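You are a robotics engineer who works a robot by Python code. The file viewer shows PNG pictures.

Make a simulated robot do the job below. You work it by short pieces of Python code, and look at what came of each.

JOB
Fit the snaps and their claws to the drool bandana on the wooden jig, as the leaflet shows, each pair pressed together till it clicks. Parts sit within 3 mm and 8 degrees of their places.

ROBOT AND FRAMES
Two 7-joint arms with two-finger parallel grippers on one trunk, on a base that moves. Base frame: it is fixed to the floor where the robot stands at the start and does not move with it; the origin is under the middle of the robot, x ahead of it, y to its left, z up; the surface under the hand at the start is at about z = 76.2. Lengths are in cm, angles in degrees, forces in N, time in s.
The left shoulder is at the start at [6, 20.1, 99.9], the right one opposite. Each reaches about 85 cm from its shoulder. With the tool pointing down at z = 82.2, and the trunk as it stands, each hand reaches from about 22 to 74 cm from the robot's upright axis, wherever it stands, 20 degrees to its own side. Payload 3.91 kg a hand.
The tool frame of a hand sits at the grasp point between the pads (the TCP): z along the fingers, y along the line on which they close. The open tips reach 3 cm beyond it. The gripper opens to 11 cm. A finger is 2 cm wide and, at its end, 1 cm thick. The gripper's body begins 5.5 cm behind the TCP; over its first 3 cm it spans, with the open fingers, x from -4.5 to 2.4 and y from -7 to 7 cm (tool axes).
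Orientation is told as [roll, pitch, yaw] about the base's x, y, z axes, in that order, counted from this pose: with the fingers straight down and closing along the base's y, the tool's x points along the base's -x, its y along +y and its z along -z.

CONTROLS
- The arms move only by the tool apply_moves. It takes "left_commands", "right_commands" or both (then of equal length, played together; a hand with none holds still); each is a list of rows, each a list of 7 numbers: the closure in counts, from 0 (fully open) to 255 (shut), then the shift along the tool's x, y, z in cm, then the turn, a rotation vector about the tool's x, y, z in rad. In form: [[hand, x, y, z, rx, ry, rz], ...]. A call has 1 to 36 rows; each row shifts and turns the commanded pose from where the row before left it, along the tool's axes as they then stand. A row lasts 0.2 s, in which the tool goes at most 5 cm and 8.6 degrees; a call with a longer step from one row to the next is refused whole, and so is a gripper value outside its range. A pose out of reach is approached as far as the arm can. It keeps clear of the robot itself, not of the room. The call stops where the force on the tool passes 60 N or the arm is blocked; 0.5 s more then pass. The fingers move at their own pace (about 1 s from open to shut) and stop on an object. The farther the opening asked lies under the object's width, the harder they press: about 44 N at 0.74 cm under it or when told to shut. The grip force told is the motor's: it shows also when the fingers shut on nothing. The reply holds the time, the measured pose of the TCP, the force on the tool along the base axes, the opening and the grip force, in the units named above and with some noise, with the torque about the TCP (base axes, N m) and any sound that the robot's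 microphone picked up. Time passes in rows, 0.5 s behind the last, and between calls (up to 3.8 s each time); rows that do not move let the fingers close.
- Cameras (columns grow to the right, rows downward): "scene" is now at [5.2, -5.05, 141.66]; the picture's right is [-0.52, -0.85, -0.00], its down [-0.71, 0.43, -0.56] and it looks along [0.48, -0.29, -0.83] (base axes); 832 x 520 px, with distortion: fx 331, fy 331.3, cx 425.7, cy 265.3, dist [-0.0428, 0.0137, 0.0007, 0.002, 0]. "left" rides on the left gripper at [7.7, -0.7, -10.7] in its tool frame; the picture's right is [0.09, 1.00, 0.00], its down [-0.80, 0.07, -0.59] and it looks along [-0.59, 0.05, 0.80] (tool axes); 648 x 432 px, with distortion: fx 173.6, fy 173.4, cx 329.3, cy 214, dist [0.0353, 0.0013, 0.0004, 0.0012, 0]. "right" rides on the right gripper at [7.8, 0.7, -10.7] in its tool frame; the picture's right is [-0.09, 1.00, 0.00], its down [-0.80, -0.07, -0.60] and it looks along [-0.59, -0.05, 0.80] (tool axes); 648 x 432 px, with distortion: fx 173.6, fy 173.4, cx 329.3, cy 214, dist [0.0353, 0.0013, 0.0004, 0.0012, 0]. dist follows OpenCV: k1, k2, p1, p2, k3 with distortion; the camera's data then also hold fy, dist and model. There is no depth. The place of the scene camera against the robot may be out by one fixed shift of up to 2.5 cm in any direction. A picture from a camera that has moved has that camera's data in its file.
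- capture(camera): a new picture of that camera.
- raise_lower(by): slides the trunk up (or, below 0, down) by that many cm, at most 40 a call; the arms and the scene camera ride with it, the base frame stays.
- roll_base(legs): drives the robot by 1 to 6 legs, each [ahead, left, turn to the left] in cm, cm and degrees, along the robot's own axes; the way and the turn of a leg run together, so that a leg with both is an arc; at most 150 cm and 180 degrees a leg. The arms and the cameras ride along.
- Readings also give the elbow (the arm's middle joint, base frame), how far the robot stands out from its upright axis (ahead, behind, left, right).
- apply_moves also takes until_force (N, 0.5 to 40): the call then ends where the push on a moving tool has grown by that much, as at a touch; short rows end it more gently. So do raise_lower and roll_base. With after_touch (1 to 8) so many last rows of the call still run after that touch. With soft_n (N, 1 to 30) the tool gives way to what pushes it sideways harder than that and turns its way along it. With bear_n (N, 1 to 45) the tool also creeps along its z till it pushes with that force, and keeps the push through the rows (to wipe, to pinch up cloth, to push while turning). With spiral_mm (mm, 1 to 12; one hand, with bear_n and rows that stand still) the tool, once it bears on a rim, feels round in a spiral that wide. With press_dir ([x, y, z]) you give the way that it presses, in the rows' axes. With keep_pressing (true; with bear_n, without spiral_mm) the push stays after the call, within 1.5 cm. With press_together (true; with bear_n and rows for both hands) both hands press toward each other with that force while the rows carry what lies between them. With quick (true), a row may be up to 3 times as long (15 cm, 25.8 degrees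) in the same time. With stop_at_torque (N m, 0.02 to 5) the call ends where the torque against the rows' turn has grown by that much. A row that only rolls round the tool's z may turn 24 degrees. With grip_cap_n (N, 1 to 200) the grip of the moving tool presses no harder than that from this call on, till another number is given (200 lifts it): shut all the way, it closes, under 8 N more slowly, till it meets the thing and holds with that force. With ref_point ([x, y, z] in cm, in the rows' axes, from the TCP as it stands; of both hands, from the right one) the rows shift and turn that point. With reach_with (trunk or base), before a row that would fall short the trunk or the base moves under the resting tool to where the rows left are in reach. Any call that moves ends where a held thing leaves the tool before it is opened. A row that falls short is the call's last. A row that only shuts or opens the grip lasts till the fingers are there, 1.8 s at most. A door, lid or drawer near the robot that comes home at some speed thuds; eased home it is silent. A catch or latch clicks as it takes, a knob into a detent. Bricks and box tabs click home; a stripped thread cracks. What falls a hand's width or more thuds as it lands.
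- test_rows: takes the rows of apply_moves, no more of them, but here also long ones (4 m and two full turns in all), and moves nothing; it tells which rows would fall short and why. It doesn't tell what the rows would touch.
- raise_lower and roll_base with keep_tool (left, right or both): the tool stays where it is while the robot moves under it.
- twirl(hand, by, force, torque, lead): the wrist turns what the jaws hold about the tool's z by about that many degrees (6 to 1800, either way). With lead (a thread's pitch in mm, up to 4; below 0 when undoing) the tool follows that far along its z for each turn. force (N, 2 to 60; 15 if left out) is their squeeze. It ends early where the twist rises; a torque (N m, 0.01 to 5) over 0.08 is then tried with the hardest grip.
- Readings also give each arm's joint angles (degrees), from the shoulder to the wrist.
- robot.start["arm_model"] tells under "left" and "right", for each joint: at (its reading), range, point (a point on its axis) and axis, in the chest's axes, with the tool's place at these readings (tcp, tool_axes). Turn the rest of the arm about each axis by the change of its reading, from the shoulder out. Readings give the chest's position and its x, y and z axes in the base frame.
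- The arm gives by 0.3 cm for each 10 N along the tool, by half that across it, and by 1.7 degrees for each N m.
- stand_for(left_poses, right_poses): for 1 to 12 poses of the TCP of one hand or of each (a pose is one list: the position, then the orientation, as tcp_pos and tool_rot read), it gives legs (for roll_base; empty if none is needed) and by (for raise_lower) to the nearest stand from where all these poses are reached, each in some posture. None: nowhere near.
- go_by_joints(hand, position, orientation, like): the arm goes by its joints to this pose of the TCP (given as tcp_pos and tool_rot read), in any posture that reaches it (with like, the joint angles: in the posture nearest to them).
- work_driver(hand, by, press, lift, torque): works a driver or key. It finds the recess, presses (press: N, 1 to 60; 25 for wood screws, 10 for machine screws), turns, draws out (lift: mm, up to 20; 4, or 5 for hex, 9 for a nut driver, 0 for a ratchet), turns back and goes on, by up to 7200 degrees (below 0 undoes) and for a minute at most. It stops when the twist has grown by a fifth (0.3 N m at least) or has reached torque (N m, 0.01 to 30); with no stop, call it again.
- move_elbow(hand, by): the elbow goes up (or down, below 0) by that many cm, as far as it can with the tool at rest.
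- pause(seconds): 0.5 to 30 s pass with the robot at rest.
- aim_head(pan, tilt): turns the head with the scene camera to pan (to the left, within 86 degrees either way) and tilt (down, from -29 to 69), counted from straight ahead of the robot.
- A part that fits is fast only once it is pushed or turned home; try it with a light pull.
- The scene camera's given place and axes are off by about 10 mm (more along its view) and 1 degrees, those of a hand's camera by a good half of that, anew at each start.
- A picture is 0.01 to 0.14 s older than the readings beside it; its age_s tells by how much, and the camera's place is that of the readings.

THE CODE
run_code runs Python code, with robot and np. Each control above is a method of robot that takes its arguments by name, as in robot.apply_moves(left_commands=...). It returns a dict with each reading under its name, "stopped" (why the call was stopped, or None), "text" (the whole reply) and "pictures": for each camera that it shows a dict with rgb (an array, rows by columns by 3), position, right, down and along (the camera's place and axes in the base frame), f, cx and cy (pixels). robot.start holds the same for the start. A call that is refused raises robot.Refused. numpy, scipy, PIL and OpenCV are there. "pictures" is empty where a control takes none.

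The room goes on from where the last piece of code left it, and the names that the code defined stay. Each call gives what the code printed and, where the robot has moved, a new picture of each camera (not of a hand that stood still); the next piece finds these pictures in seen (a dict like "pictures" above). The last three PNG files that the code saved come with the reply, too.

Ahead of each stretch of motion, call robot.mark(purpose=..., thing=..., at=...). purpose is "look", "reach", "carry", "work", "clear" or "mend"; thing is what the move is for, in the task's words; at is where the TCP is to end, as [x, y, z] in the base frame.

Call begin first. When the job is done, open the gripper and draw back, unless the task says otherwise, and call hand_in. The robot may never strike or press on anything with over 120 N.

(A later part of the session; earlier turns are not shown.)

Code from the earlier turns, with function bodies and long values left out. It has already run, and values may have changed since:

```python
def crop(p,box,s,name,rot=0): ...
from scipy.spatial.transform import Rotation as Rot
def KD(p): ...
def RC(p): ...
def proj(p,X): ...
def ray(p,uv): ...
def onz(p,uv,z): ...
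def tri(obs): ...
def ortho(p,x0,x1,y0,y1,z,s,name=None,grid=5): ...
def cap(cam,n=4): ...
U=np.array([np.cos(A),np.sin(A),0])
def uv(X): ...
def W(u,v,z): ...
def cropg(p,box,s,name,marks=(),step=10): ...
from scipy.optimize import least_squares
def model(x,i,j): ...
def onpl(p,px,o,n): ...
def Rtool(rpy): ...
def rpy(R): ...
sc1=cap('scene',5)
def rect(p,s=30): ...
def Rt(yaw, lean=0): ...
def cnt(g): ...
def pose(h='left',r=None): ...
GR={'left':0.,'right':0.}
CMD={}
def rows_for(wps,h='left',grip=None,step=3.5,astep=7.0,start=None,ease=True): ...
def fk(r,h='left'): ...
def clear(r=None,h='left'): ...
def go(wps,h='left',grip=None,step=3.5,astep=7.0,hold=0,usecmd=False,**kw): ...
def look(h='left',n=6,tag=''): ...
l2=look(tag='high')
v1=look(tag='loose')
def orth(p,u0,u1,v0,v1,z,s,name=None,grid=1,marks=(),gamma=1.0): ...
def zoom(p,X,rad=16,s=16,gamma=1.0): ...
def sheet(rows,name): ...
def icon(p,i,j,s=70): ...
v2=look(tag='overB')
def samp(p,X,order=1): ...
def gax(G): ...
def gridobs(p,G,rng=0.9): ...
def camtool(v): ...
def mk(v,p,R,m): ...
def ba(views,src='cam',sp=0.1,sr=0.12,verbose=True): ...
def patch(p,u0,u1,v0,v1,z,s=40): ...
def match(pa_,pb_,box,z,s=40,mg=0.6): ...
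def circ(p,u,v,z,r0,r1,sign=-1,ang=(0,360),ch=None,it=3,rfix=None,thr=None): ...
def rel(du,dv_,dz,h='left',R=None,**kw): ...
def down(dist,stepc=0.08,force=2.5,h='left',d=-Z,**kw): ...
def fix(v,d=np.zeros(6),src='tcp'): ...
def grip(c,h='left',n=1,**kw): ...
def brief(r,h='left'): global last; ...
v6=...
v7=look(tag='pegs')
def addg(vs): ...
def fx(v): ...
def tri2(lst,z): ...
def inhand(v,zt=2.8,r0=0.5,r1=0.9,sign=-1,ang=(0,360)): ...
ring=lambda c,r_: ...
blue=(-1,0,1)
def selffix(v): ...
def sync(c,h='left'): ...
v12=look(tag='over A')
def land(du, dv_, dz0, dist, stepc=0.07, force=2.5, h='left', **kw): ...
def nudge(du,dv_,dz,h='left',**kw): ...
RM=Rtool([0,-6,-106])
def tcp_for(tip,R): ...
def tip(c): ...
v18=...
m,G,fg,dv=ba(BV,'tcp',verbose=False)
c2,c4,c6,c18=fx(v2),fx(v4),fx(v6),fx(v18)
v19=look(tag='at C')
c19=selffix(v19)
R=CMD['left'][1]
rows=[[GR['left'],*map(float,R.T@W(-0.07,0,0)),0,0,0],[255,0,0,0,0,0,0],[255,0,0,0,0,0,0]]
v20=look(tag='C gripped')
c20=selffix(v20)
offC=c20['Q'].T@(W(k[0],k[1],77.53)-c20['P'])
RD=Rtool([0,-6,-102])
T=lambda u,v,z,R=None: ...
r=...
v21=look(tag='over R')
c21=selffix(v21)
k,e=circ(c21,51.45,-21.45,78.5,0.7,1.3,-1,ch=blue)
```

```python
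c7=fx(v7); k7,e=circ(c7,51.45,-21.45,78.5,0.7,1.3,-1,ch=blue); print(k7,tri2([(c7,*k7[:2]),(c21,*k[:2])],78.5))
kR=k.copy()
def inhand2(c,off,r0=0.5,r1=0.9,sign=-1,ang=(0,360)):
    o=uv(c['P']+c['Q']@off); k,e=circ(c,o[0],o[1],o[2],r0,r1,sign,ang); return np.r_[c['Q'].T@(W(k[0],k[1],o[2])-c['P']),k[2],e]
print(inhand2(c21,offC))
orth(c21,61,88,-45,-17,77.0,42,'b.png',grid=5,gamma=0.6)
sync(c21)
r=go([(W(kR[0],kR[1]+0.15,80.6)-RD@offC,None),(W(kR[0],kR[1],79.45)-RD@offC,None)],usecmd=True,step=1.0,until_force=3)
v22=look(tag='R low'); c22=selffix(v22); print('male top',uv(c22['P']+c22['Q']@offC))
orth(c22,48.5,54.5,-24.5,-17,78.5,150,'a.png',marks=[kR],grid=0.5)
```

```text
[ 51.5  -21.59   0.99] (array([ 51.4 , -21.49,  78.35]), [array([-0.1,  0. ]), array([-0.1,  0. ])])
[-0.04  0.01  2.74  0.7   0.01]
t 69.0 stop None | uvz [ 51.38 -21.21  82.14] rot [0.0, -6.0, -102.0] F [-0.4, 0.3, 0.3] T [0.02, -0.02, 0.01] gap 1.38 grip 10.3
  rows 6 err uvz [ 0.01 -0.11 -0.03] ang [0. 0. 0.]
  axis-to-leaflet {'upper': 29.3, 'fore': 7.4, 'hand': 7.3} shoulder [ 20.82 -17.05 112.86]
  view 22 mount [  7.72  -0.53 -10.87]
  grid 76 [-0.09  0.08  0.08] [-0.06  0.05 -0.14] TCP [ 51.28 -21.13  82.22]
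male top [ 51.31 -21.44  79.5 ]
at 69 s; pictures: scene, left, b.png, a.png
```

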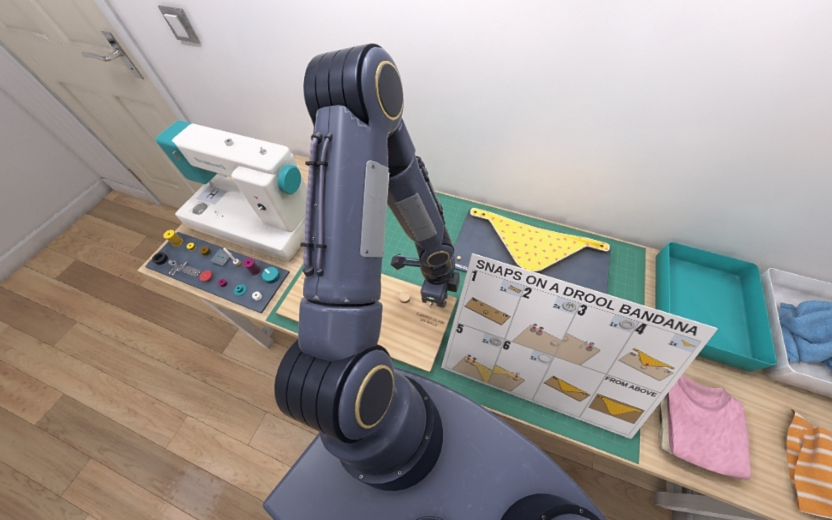

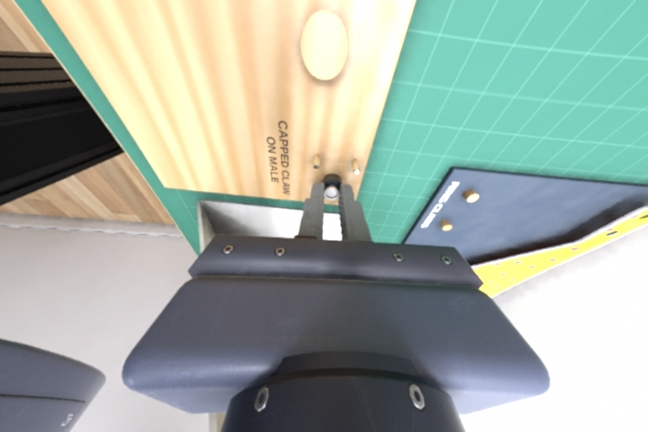

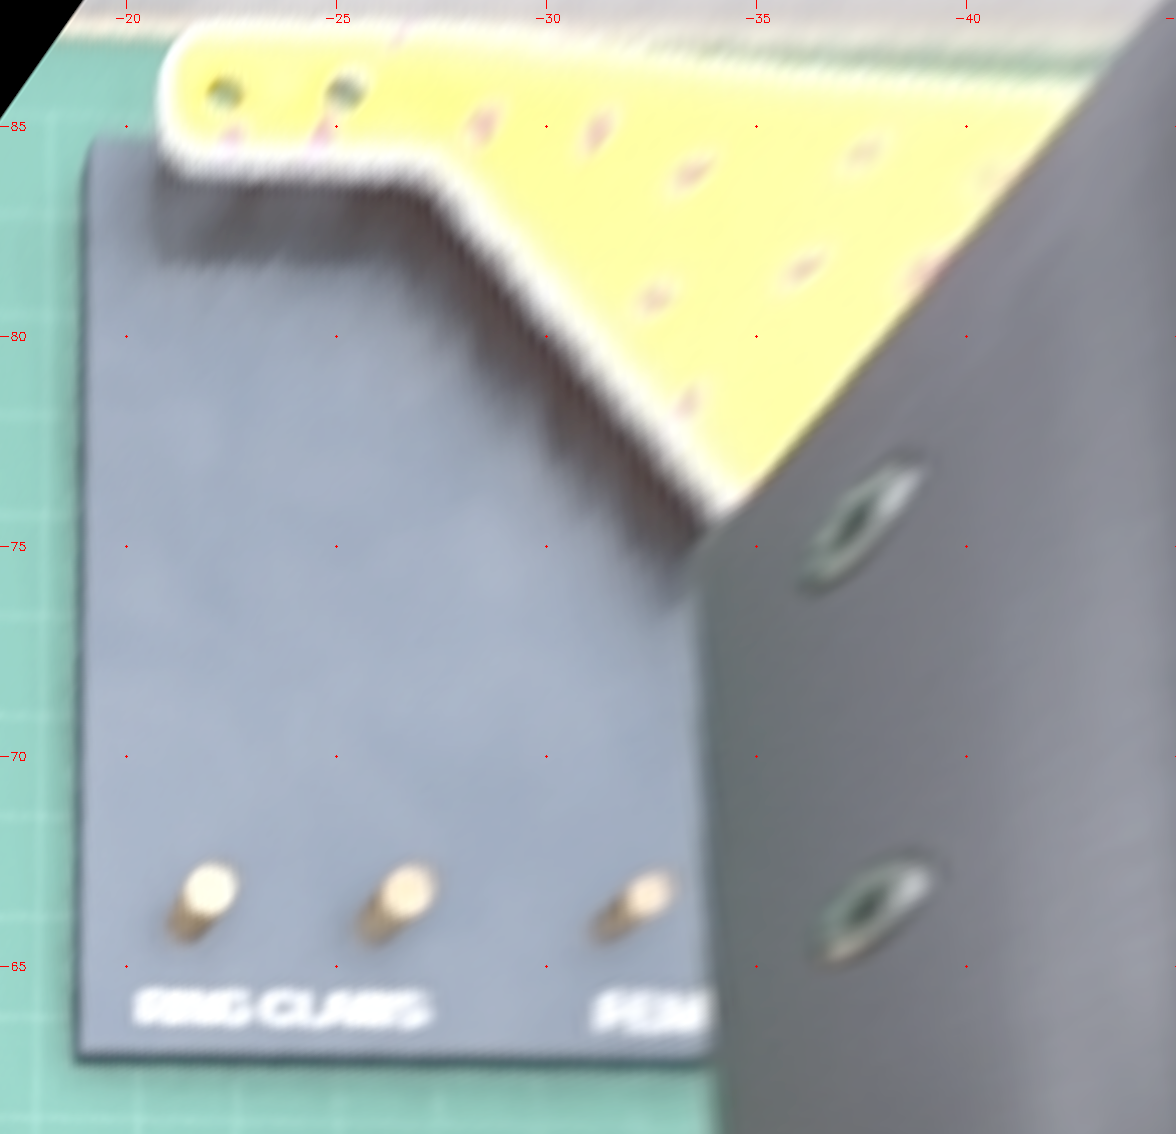

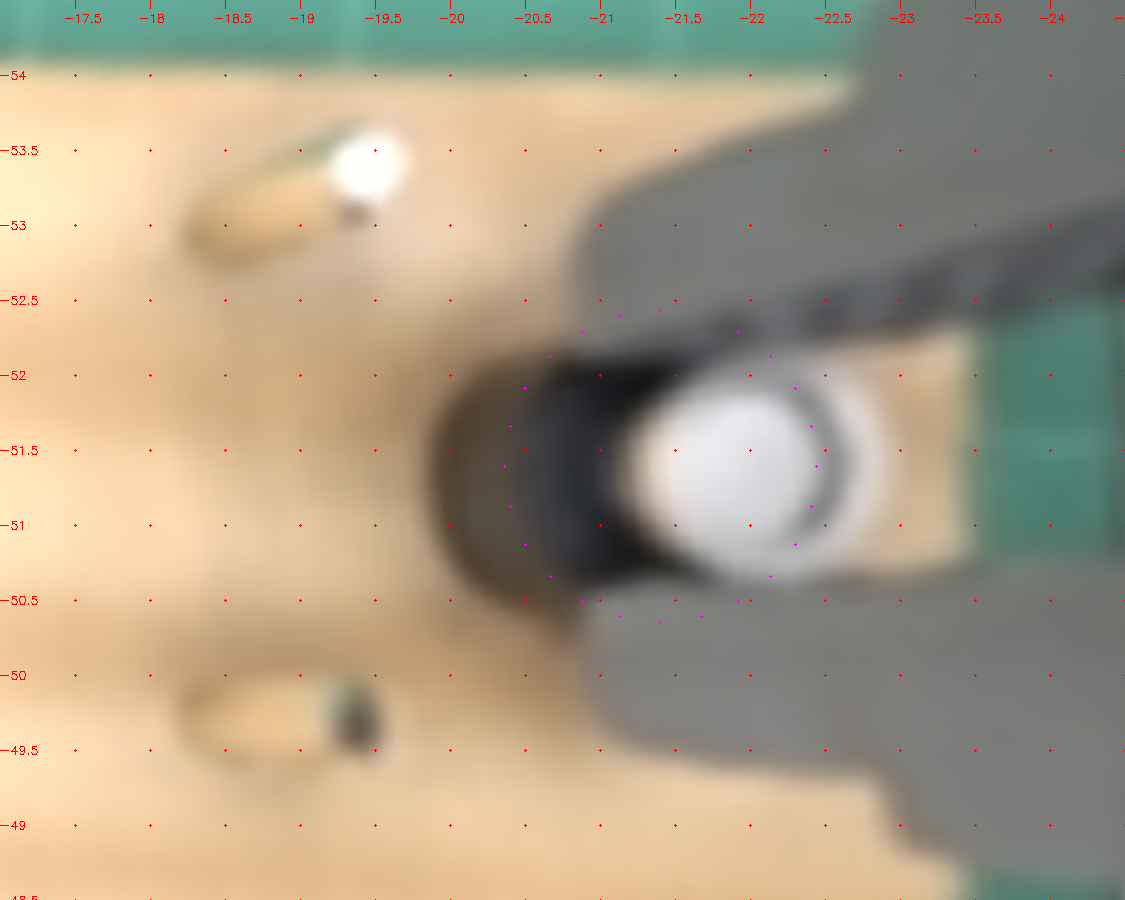

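```python
sync(c22)
r=land(0.08,0.0,0.3,0.9)
v23=look(tag='R touch'); c23=selffix(v23); print('male top',uv(c23['P']+c23['Q']@offC),inhand2(c23,offC))
orth(c23,48.5,54.5,-24.5,-17,78.45,150,'a.png',marks=[(51.4,-21.44,1.03)],grid=0.5)
```

```text
t 71.3 stop stopped in row 9 (left hand): the force on the tool changed by as much as was asked; the commanded pose now lies on the row's line, as far along as the tool got | uvz [ 51.48 -21.14  81.6 ] rot [0.0, -6.0, -102.0] F [-0.6, -0.3, 1.8] T [0.04, 0.02, -0.01] gap 1.38 grip 9.9
  view 23 mount [  7.71  -0.54 -10.69]
  grid 71 [-0.09  0.02  0.01] [-0.06  0.06 -0.12] TCP [ 51.4  -21.12  81.61]
male top [ 51.42 -21.43  78.89] [0.04 0.02 2.73 0.73 0.01]
at 71 s; pictures: scene, left, a.png
```

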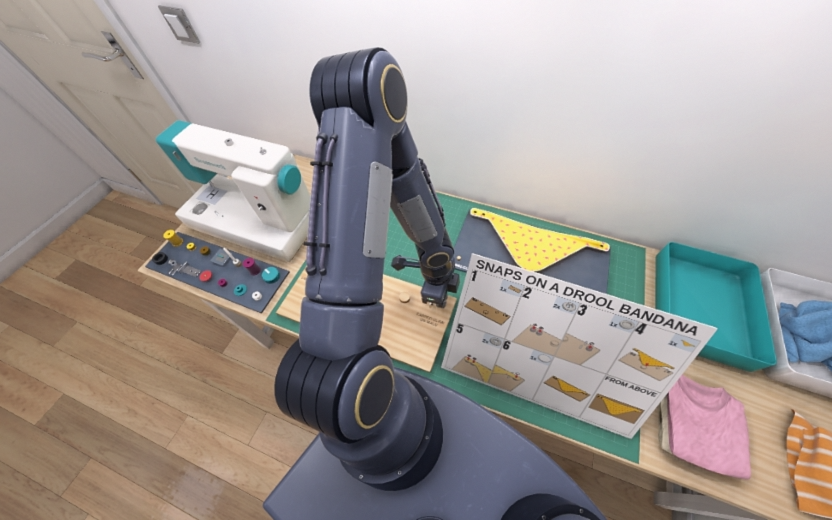

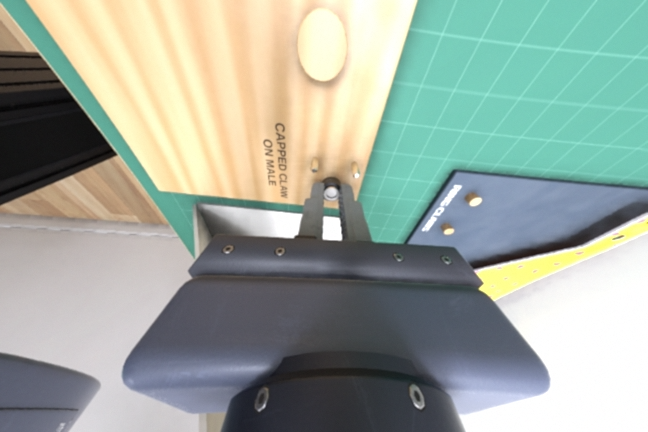

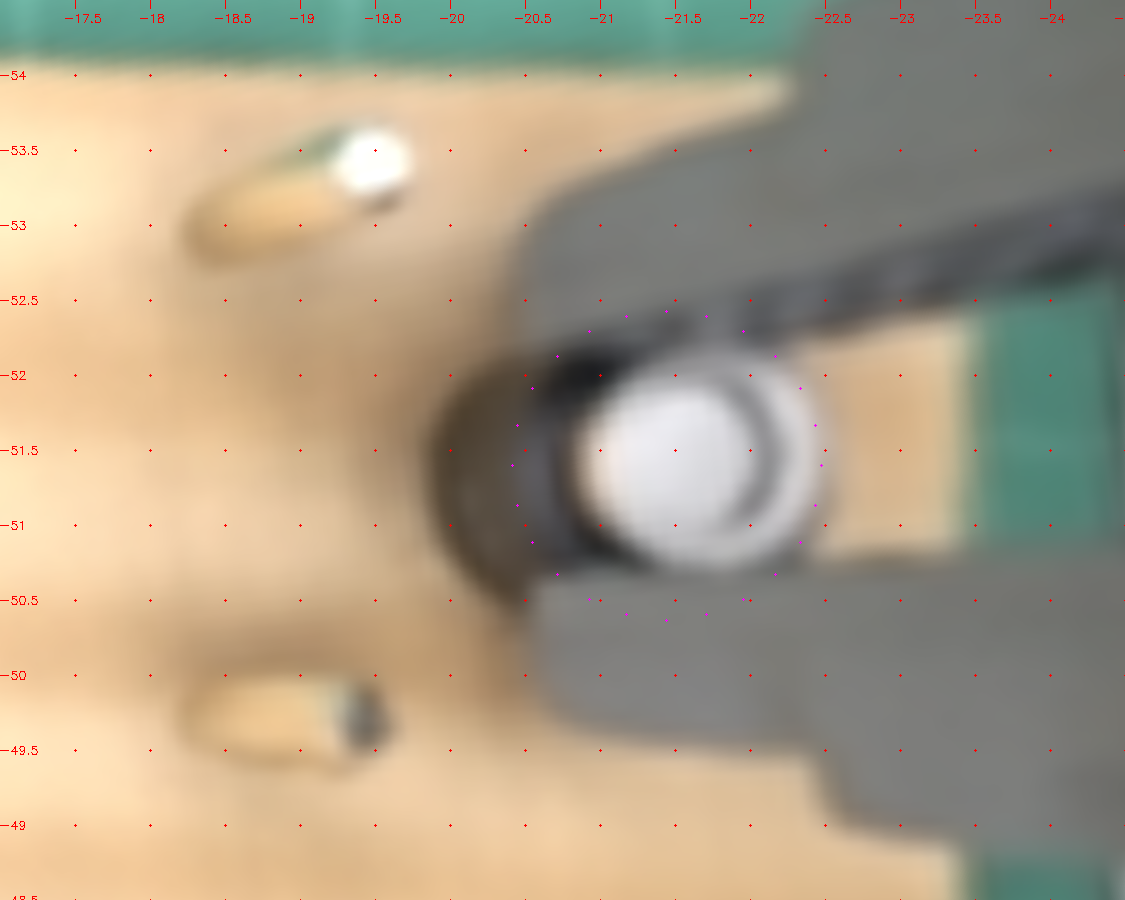

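```python
robot.mark(purpose='clear',thing='male snap',at=list(tcp_for(W(51.5,-20.6,82.3),RD)))
r=grip(cnt(2.6)); sync(c23)
r=go([T(51.42,-21.35,80.2,RD),T(51.5,-20.6,82.3,RD)],usecmd=True,step=1.6)
v24=look(tag='R placed'); c24=selffix(v24)
print(circ(c24,51.4,-21.45,78.65,0.5,0.9))
orth(c24,48.5,54.5,-24.5,-17,78.55,150,'a.png',marks=[(51.39,-21.38,1.03)],grid=0.5)
for c in (fx(v7),fx(v21),c24): print([circ(c,83.1,v,78.3,0.15,0.8,1)[0] for v in (-21.4,-24)])
print([tri2([(c,*circ(c,83.1,v,78.3,0.15,0.8,1)[0][:2]) for c in (fx(v7),c21,c24)],78.3) for v in (-21.4,-24)])
print(tri2([(c,*circ(c,82.6,-58,78.3,0.15,0.8,1)[0][:2]) for c in (fx(v2),fx(v6),fx(v18),c19)],78.3))
print(match(fx(v7),fx(v12),(75,84,-34.5,-31.5),78.3),match(fx(v1),fx(v12),(73,83,-46,-37),78.3),match(fx(v18),fx(v1),(78,84,-53,-48.3),78.3))
orth(fx(v7),78,88,-32,-18,78.3,90,'b.png')
```

```text
t 72.0 stop None | uvz [ 51.5  -21.14  81.59] rot [-0.1, -6.0, -102.0] F [0.7, -1.4, -0.5] T [-0.01, 0.0, -0.01] gap 2.57 grip 0.1
  extra {'left_mean force': [0.04, -0.04, 0.61], 'right_mean force': [0.04, 0.51, 0.32]}
t 73.4 stop None | uvz [ 51.53 -20.38  85.36] rot [-0.1, -6.0, -102.0] F [0.1, -0.7, -0.4] T [0.01, -0.01, -0.06] gap 2.57 grip 0.0
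  rows 5 err uvz [ 0.04 -0.09  0.08] ang [ 0.02  0.1  -0.01]
  axis-to-leaflet {'upper': 31.1, 'fore': 8.7, 'hand': 7.8} shoulder [ 20.82 -17.05 112.86]
  view 24 mount [  7.82  -0.54 -10.64]
  grid 90 [-0.03  0.04 -0.03] [-0.01 -0.01 -0.09] TCP [ 51.5  -20.34  85.33]
(array([ 51.41, -21.46,   0.76]), 0.00517988686179205)
[array([ 83.17, -21.36,   0.4 ]), array([ 83.14, -24.  ,   0.39])]
[array([ 83.33, -21.58,   0.39]), array([ 83.3 , -24.2 ,   0.39])]
[array([ 83.34, -21.6 ,   0.39]), array([ 83.3 , -24.22,   0.38])]
[(array([ 82.98, -21.48,  78.49]), [array([-0.,  0.]), array([-0.1,  0.1]), array([ 0. , -0.1])]), (array([ 82.97, -24.08,  78.47]), [array([-0.1,  0.1]), array([-0.1,  0. ]), array([ 0. , -0.1])])]
(array([ 82.69, -58.1 ,  78.37]), [array([-0.5, -0. ]), array([ 0.6, -0.5]), array([-0.5, -0.8]), array([1.7, 0.9])])
Traceback (most recent call last):
  File "code47", line 11, in <module>
    print(match(fx(v7),fx(v12),(75,84,-34.5,-31.5),78.3),match(fx(v1),fx(v12),(73,83,-46,-37),78.3),match(fx(v18),fx(v1),(78,84,-53,-48.3),78.3))
                                                                                                    ~~~~~^^^^^^^^^^^^^^^^^^^^^^^^^^^^^^^^^^^^^^^
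  File "code22", line 11, in match
    du=-(i+sub(*c[i-1:i+2,j])-mg*s)/s; dv_=-(j+sub(*c[i,j-1:j+2])-mg*s)/s
                                               ~~~^^^^^^^^^^^^^^^
TypeError: match.<locals>.<lambda>() missing 1 required positional argument: 'c'
at 73 s; pictures: scene, left, a.png
```

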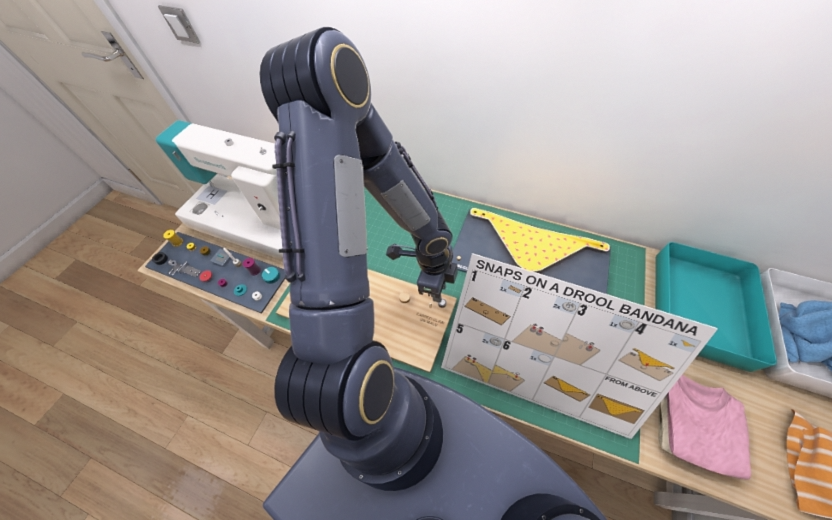

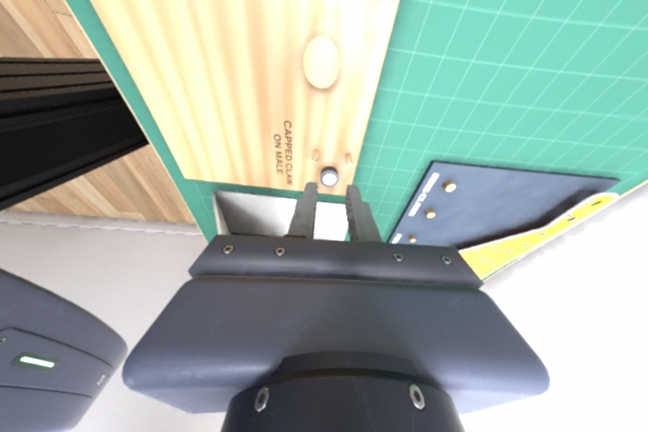

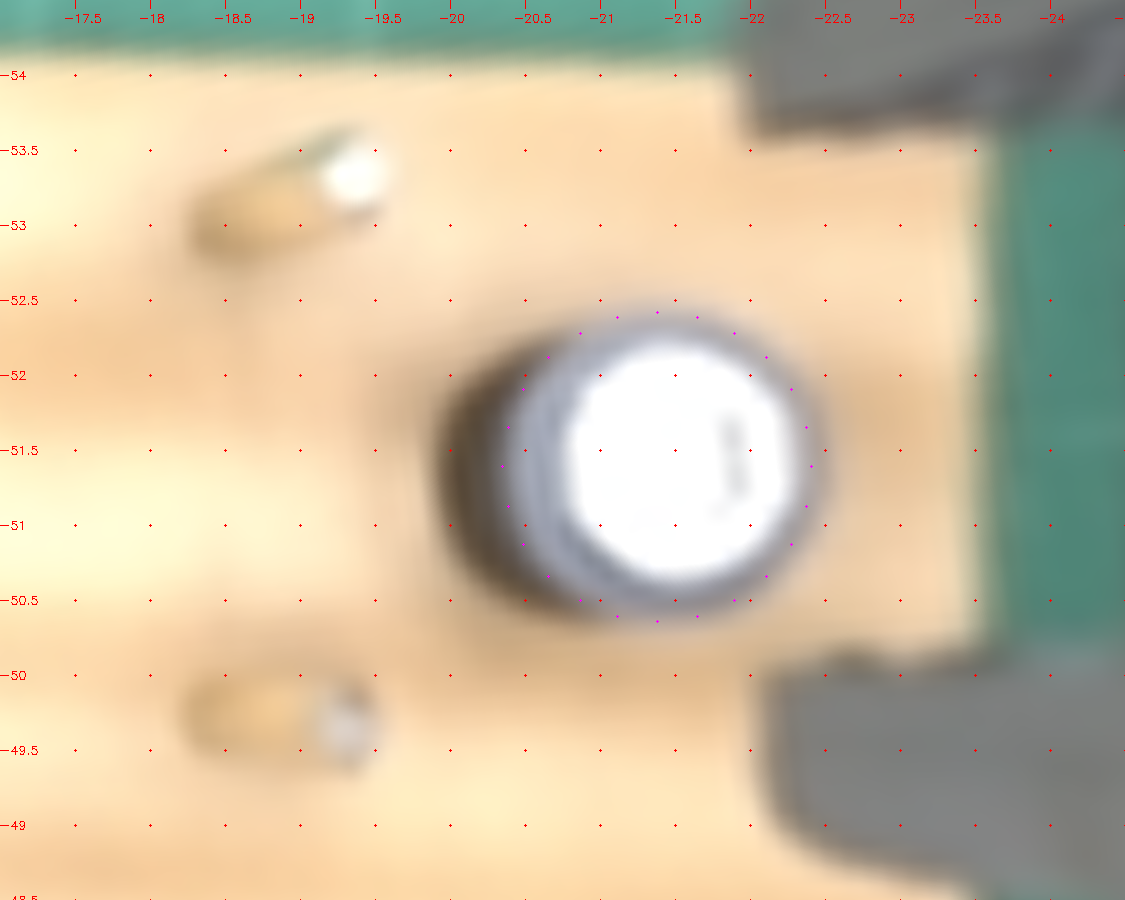

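```python
sc4=cap('scene',6)
cropg(sc4,(0,0,260,260),4.5,'a.png',step=20)
orth(fx(v7),78,88,-32,-18,78.55,90,'b.png')
cropg(sc4,(260,130,680,300),3.5,'c.png',step=20)
print(uv(sc4['position']))
```

```text
[ 15.18 -30.98 154.31]
at 73 s; pictures: a.png, b.png, c.png
```

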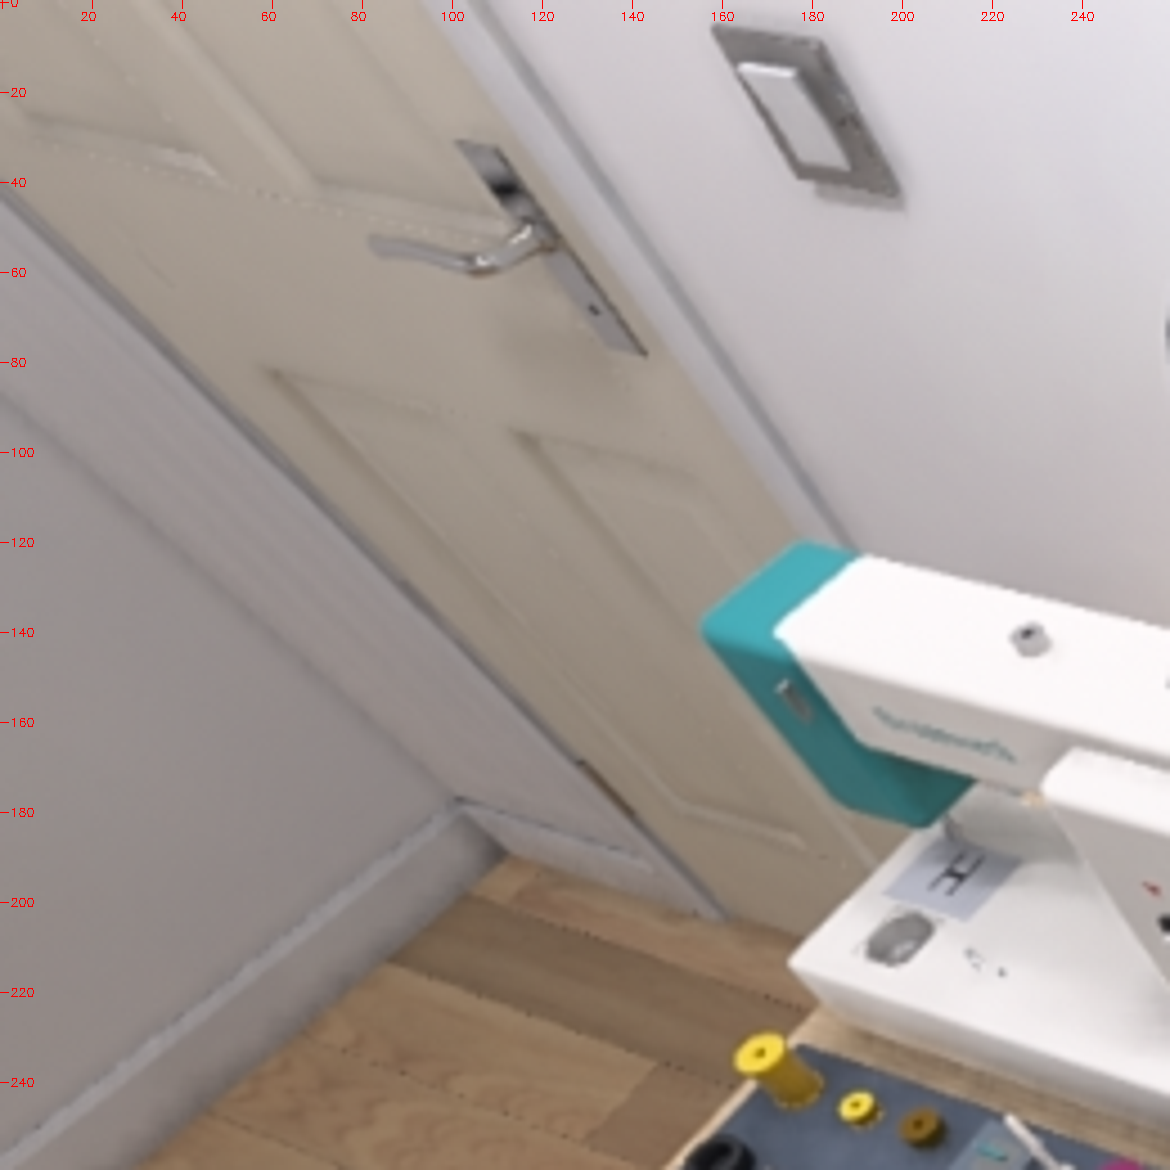

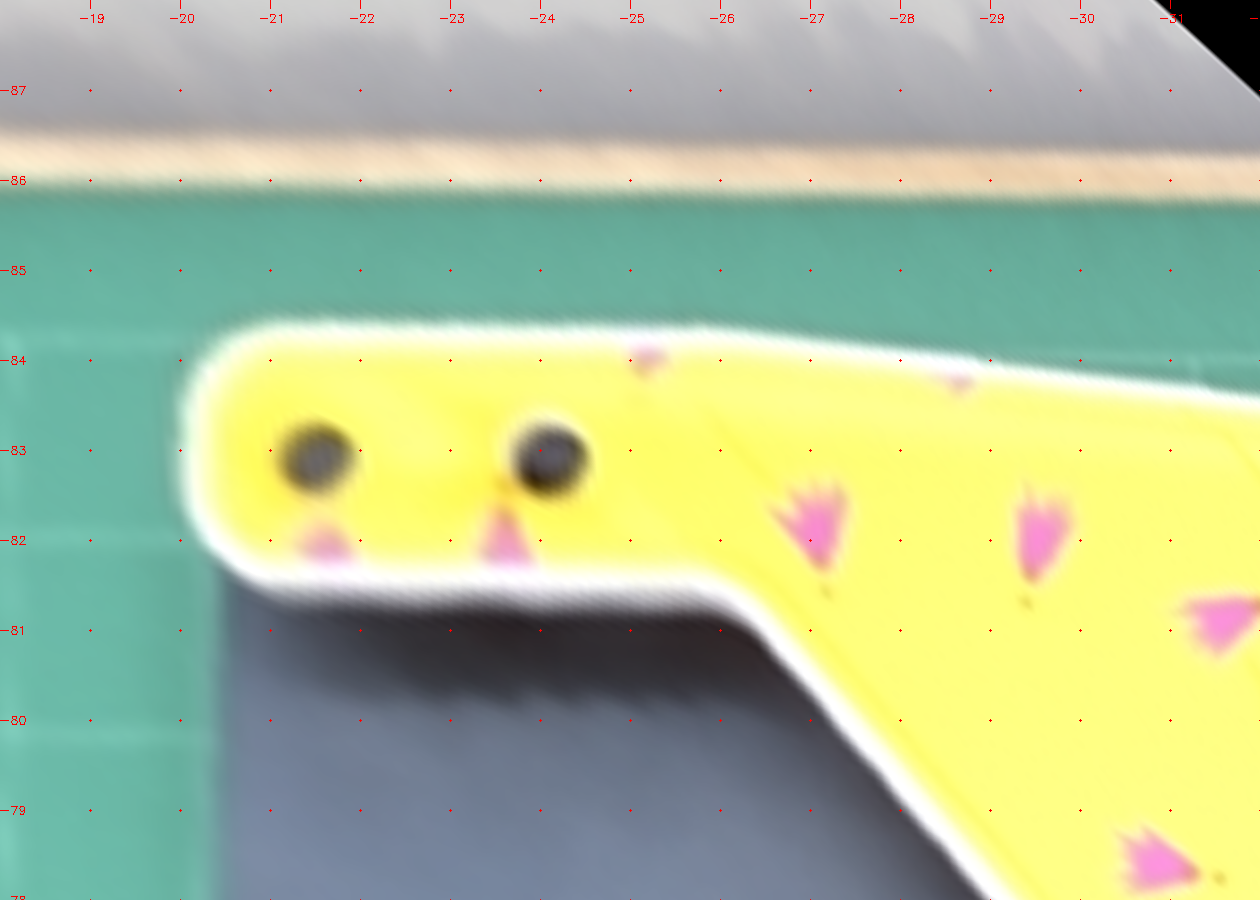

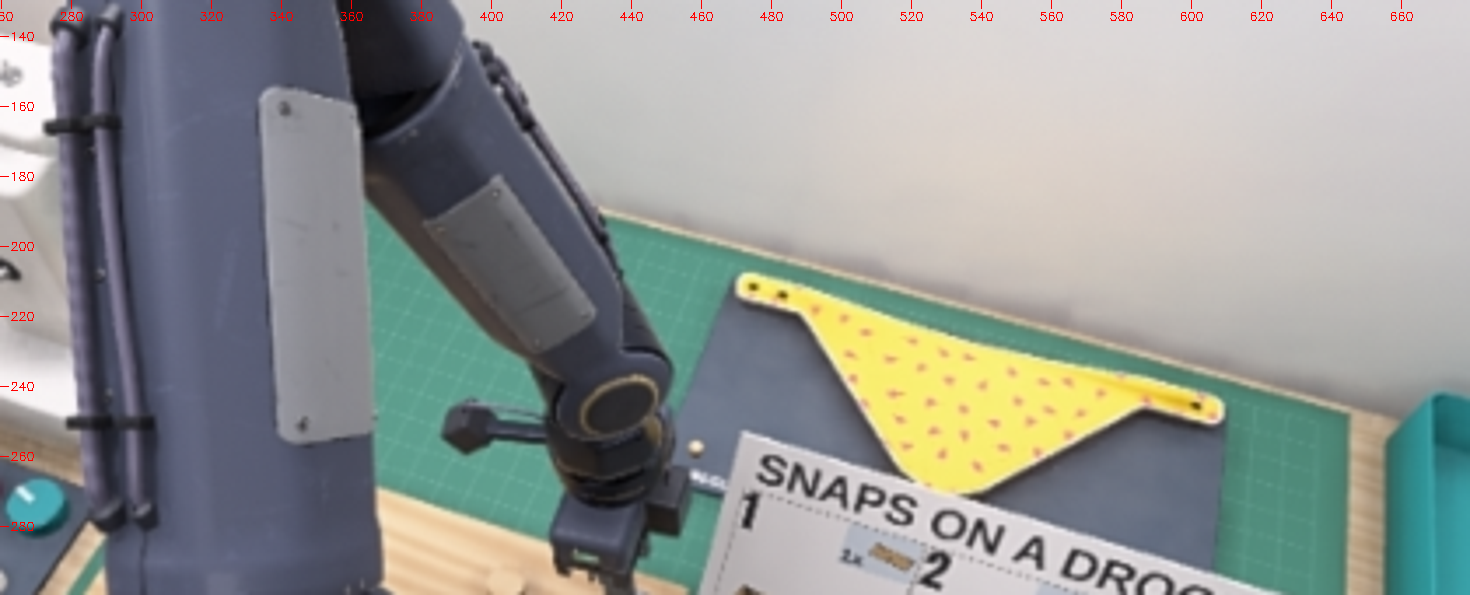

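```python
def mks(v,d):
    q=dict(v); Rc=Rot.from_rotvec(d[3:]).as_matrix()@Rot.from_matrix(RC(v)).as_matrix(); q['position']=v['position']+d[:3]; q['right'],q['down'],q['along']=Rc; return q
im1=cropg(sc4,(300,245,360,290),12,None); im2=cropg(sc4,(415,280,475,325),12,None)
im3=cropg(sc4,(455,195,515,240),12,None); im4=cropg(sc4,(575,225,635,270),12,None)
sheet([[im1,im2],[im3,im4]],'a.png')
pts=[(W(82.98,-21.48,78.48),(474.7,211.5)),(W(82.97,-24.08,78.48),(483,213.7)),(W(82.62,-58.1,78.45),(601.3,245.3)),(W(52.06,15.05,78.7),(316.5,261)),(W(52.03,12.45,78.7),(324.5,263.5)),(W(51.4,-21.43,78.7),(442,302.5))]
s=least_squares(lambda d:np.r_[d[:3]/1.5,np.degrees(d[3:])/1,np.concatenate([(proj(mks(sc4,d),X)-px)/0.5 for X,px in pts])],np.zeros(6)); ds=s.x; print(ds[:3],np.degrees(ds[3:]),s.fun[6:])
def scfix(v,d0):
    ob=gridobs(mks(v,d0),G); gu,gv,o=gax(G)
    def f(d):
        q=mks(v,d); D=ob[:,2:5]@RC(q); X=q['position']+D*((G['z']-q['position'][2])/D[:,2])[:,None]-o
        return np.r_[(d-d0)[:3]/0.5,np.degrees(d-d0)[3:]/0.4,np.where(ob[:,0]==0,X@gu-ob[:,1]*G['su'],X@gv-ob[:,1]*G['sv'])*ob[:,5]/0.3]
    s=least_squares(f,d0,loss='soft_l1',x_scale='jac'); print('  scene grid',len(ob),s.x[:3],np.degrees(s.x[3:])); return s.x
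ds=scfix(sc4,ds); s4=mks(sc4,ds)
print([proj(s4,X)-px for X,px in pts])
print('floor line',[uv(onz(s4,px,0)) for px in [(112,189),(140,198.5),(160,204),(175,208)]])
print('table back',[uv(onz(fx(v7),proj(fx(v7),W(u,v,78.55)),76.0)) for u,v in [(86.5,-19),(86.3,-31)]])
print('switch',uv(onpl(s4,(158,5),W(93,60,0),U)),uv(onpl(s4,(199,43),W(93,60,0),U)))
cropg(sc1,(380,0,450,140),6,'b.png'); cropg(l2,(40,180,220,432),4,'c.png',step=20)
```

```text
[ 1.6  -0.09  0.13] [ 0.21  0.63 -0.77] [ 0.05  0.49  0.39  0.41 -0.18 -0.36 -0.41 -0.3   0.06  0.04  0.12 -0.28]
  scene grid 105 [ 0.9  -0.14 -0.56] [-0.22  0.58 -0.4 ]
[array([ 0.15, -0.23]), array([ 0.32, -0.23]), array([ 0.04, -0.06]), array([-0.7 , -1.92]), array([-0.47, -1.71]), array([-0.38, -1.27])]
floor line [array([ 93.62, 226.13,   0.  ]), array([ 93.09, 199.88,   0.  ]), array([ 93.61, 182.81,   0.  ]), array([ 94.09, 170.45,   0.  ])]
table back [array([ 89.7 , -16.96,  76.  ]), array([ 89.47, -30.72,  76.  ])]
switch [ 93.    76.68 118.1 ] [ 93.    68.66 109.4 ]
at 73 s; pictures: a.png, b.png, c.png
```

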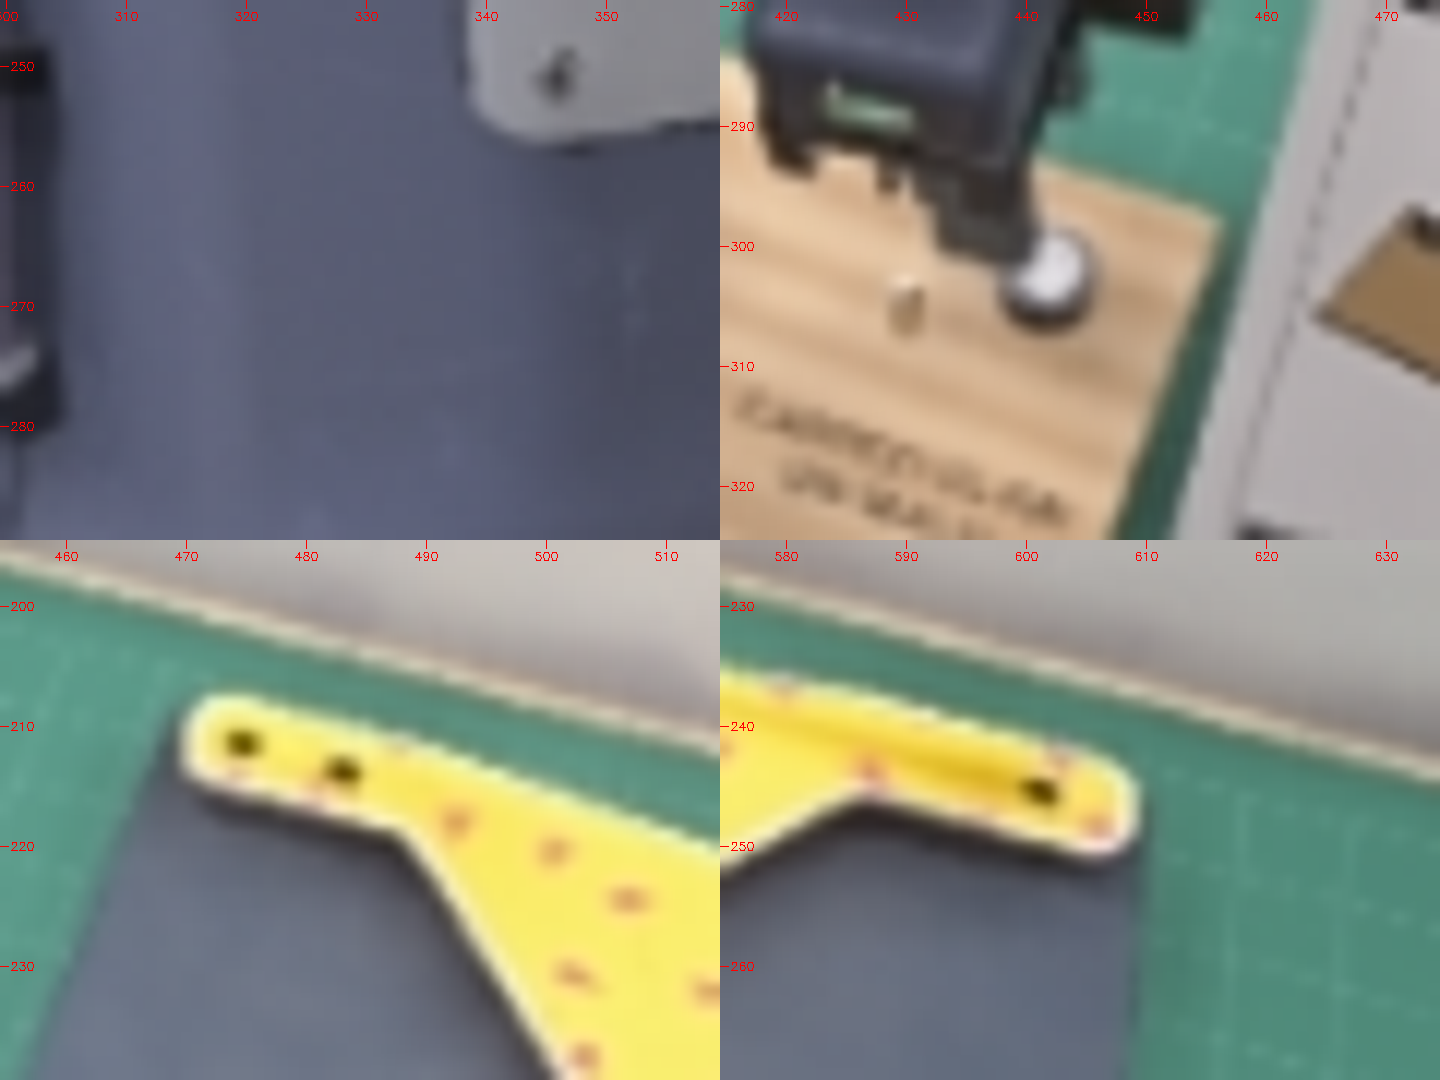

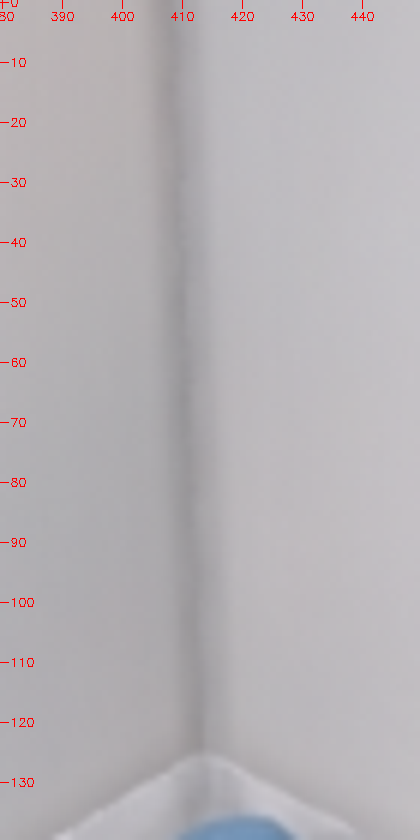

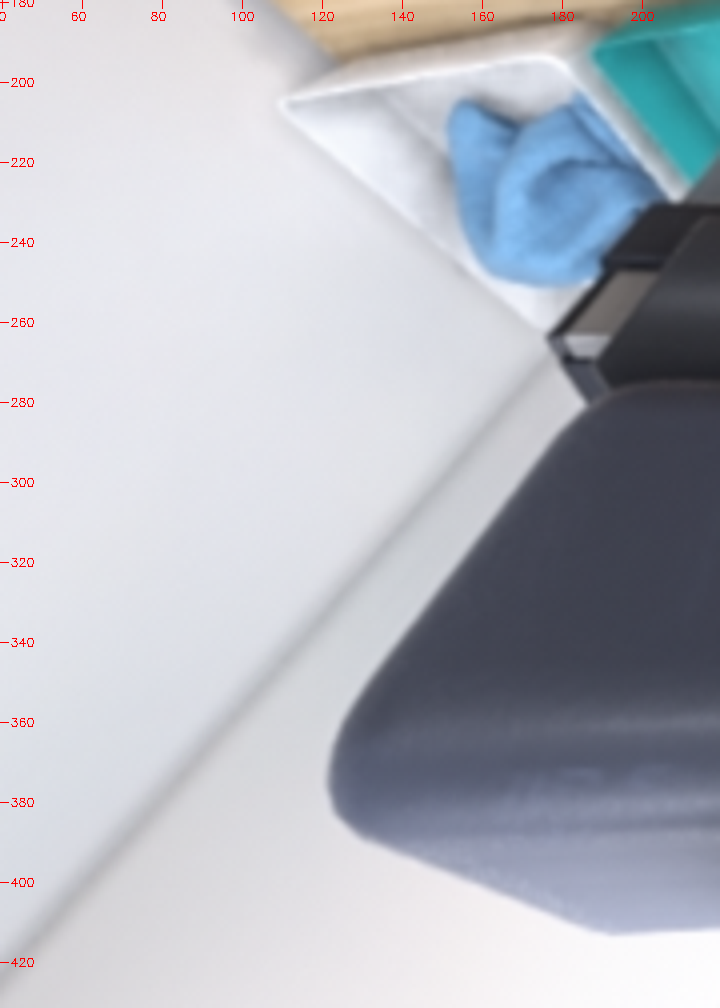

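```python
sync(c24)
RB=Rt(75.3)
wps=[(W(58,-16.8,86),Rtool([0,-3,-75])),(W(70,-18.5,87),Rt(-3)),(W(80,-23.3,86),Rt(60)),(W(82.7,-24.8,84.2),RB)]
rows,end,pts=rows_for(wps+[(W(83.0,-24.9,80.5),RB)],start=CMD['left'],astep=7.8); t=robot.test_rows(left_commands=rows)['text']; print(len(rows),t)
if t.startswith('every'):
    robot.mark(purpose='reach',thing='drool bandana',at=list(W(82.95,-24.9,80.7)))
    r=go(wps,usecmd=True,astep=7.8,grip=cnt(4.2)); print(r['left_joint angles'],uv(r['left_elbow']))
    v25=look(tag='over tab'); c25=selffix(v25)
    H=[circ(c25,83,v,78.48,0.15,0.8,1)[0] for v in (-21.5,-24.1)]; print(H)
    orth(c25,76,88,-37,-18,78.48,75,'a.png',marks=H)
```

```text
26 every row is in reach
t 78.7 stop None | uvz [ 82.59 -24.91  84.3 ] rot [0.2, -0.1, 75.2] F [-0.2, 0.1, 0.5] T [-0.01, 0.02, -0.03] gap 4.2 grip 0.1
  rows 25 err uvz [-0.11 -0.11  0.1 ] ang [ 0.15  0.17 -0.1 ]
  axis-to-leaflet {'upper': 14.5, 'fore': 14.4, 'hand': 31.0} shoulder [ 20.98 -17.18 112.99]
[5.3, 80.8, -24.2, 29.7, 4.4, 67.3, 95.1] [ 53.98 -21.98 117.02]
  view 25 mount [  7.67  -0.89 -10.68]
  grid 75 [ 0.16 -0.01 -0.07] [-0.   -0.02 -0.03] TCP [ 82.75 -24.92  84.23]
[array([ 82.96, -21.44,   0.4 ]), array([ 82.92, -24.08,   0.41])]
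at 79 s; pictures: scene, left, a.png
```

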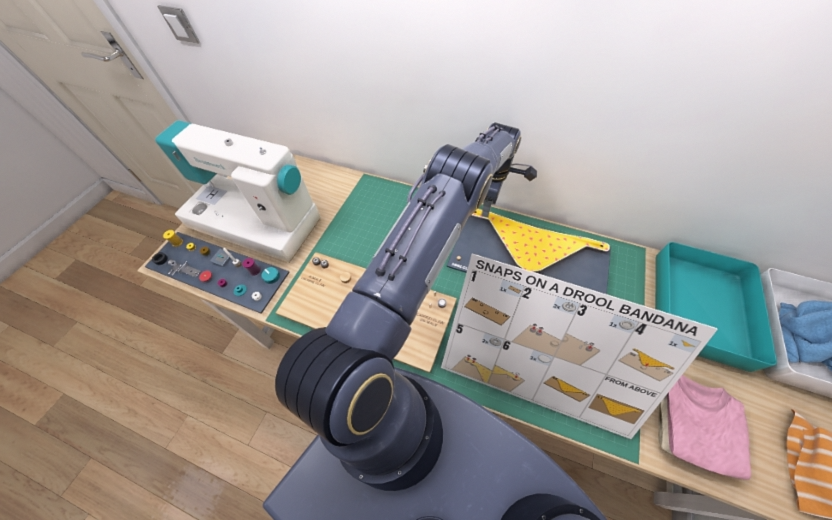

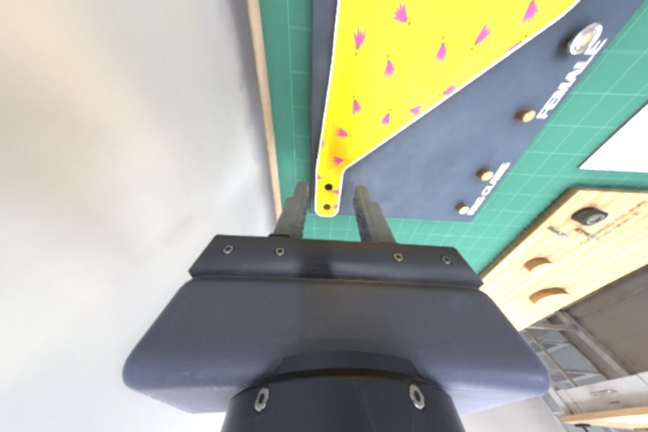

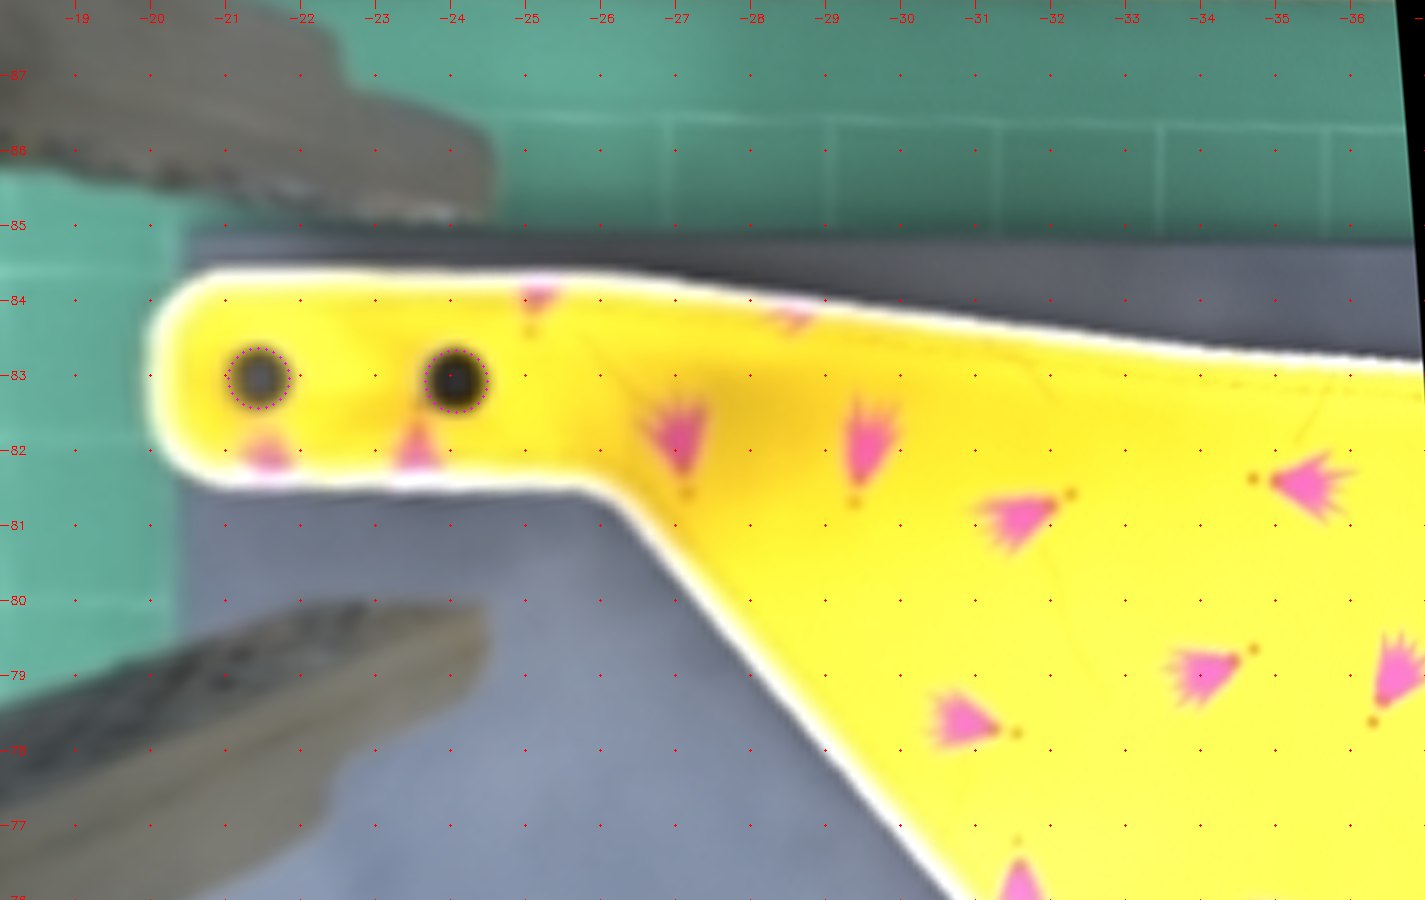

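```python
sync(c25)
r=go([(W(82.9,-24.55,82.3),None),(W(82.92,-24.5,80.7),None)],usecmd=True,step=1.2,until_force=4)
v26=look(tag='at tab'); c26=selffix(v26); sc5=cap('scene',6)
H=[circ(c26,83,v,78.48,0.15,0.8,1)[0] for v in (-21.5,-24.1)]; print(H)
du=H[1][0]-uv(c26['P'])[0]; print(du)
if not r['stopped'] and abs(du)<0.3:
    sync(c26); R=CMD['left'][1]
    rows=[[GR['left'],*map(float,R.T@W(du,0,0)),0,0,0]]*int(abs(du)>0.05)+[[255,0,0,0,0,0,0]]*2
    r=robot.apply_moves(left_commands=rows,grip_cap_n=20); GR['left']=255; brief(r)
    v27=look(tag='tab gripped'); c27=selffix(v27); print([circ(c27,83,v,78.48,0.15,0.8,1)[0] for v in (-21.5,-24.1)])
    sheet([[orth(c,77,86,-37,-18,78.48,70,marks=H)] for c in (c26,c27)],'a.png')
```

```text
t 80.6 stop None | uvz [ 82.89 -24.42  80.68] rot [0.3, 0.0, 75.1] F [-0.3, -0.7, 0.9] T [0.0, 0.01, 0.02] gap 4.2 grip 0.1
  rows 5 err uvz [-0.03  0.08 -0.02] ang [ 0.08  0.29 -0.2 ]
  axis-to-leaflet {'upper': 12.0, 'fore': 12.0, 'hand': 31.4} shoulder [ 20.97 -17.18 112.99]
  view 26 mount [  7.83  -0.75 -10.66]
  grid 53 [ 0.05  0.05 -0.  ] [-0.04 -0.08  0.09] TCP [ 82.94 -24.37  80.68]
[array([ 82.96, -21.43,   0.42]), array([ 82.95, -24.06,   0.4 ])]
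0.011671747631325502
t 82.1 stop None | uvz [ 82.91 -24.46  80.71] rot [-0.1, 0.0, 75.0] F [0.2, 0.1, -0.1] T [-0.02, -0.02, -0.01] gap 2.78 grip 17.2
  extra {'left_mean force': [-0.08, -0.2, -0.01], 'right_mean force': [-0.06, -0.11, -0.04]}
  view 27 mount [  7.77  -0.76 -10.65]
  grid 53 [0.04 0.01 0.03] [ 0.01 -0.03  0.12] TCP [ 82.95 -24.45  80.74]
[array([ 82.95, -21.39,   0.43]), array([ 82.95, -24.02,   0.4 ])]
at 82 s; pictures: scene, left, a.png
```

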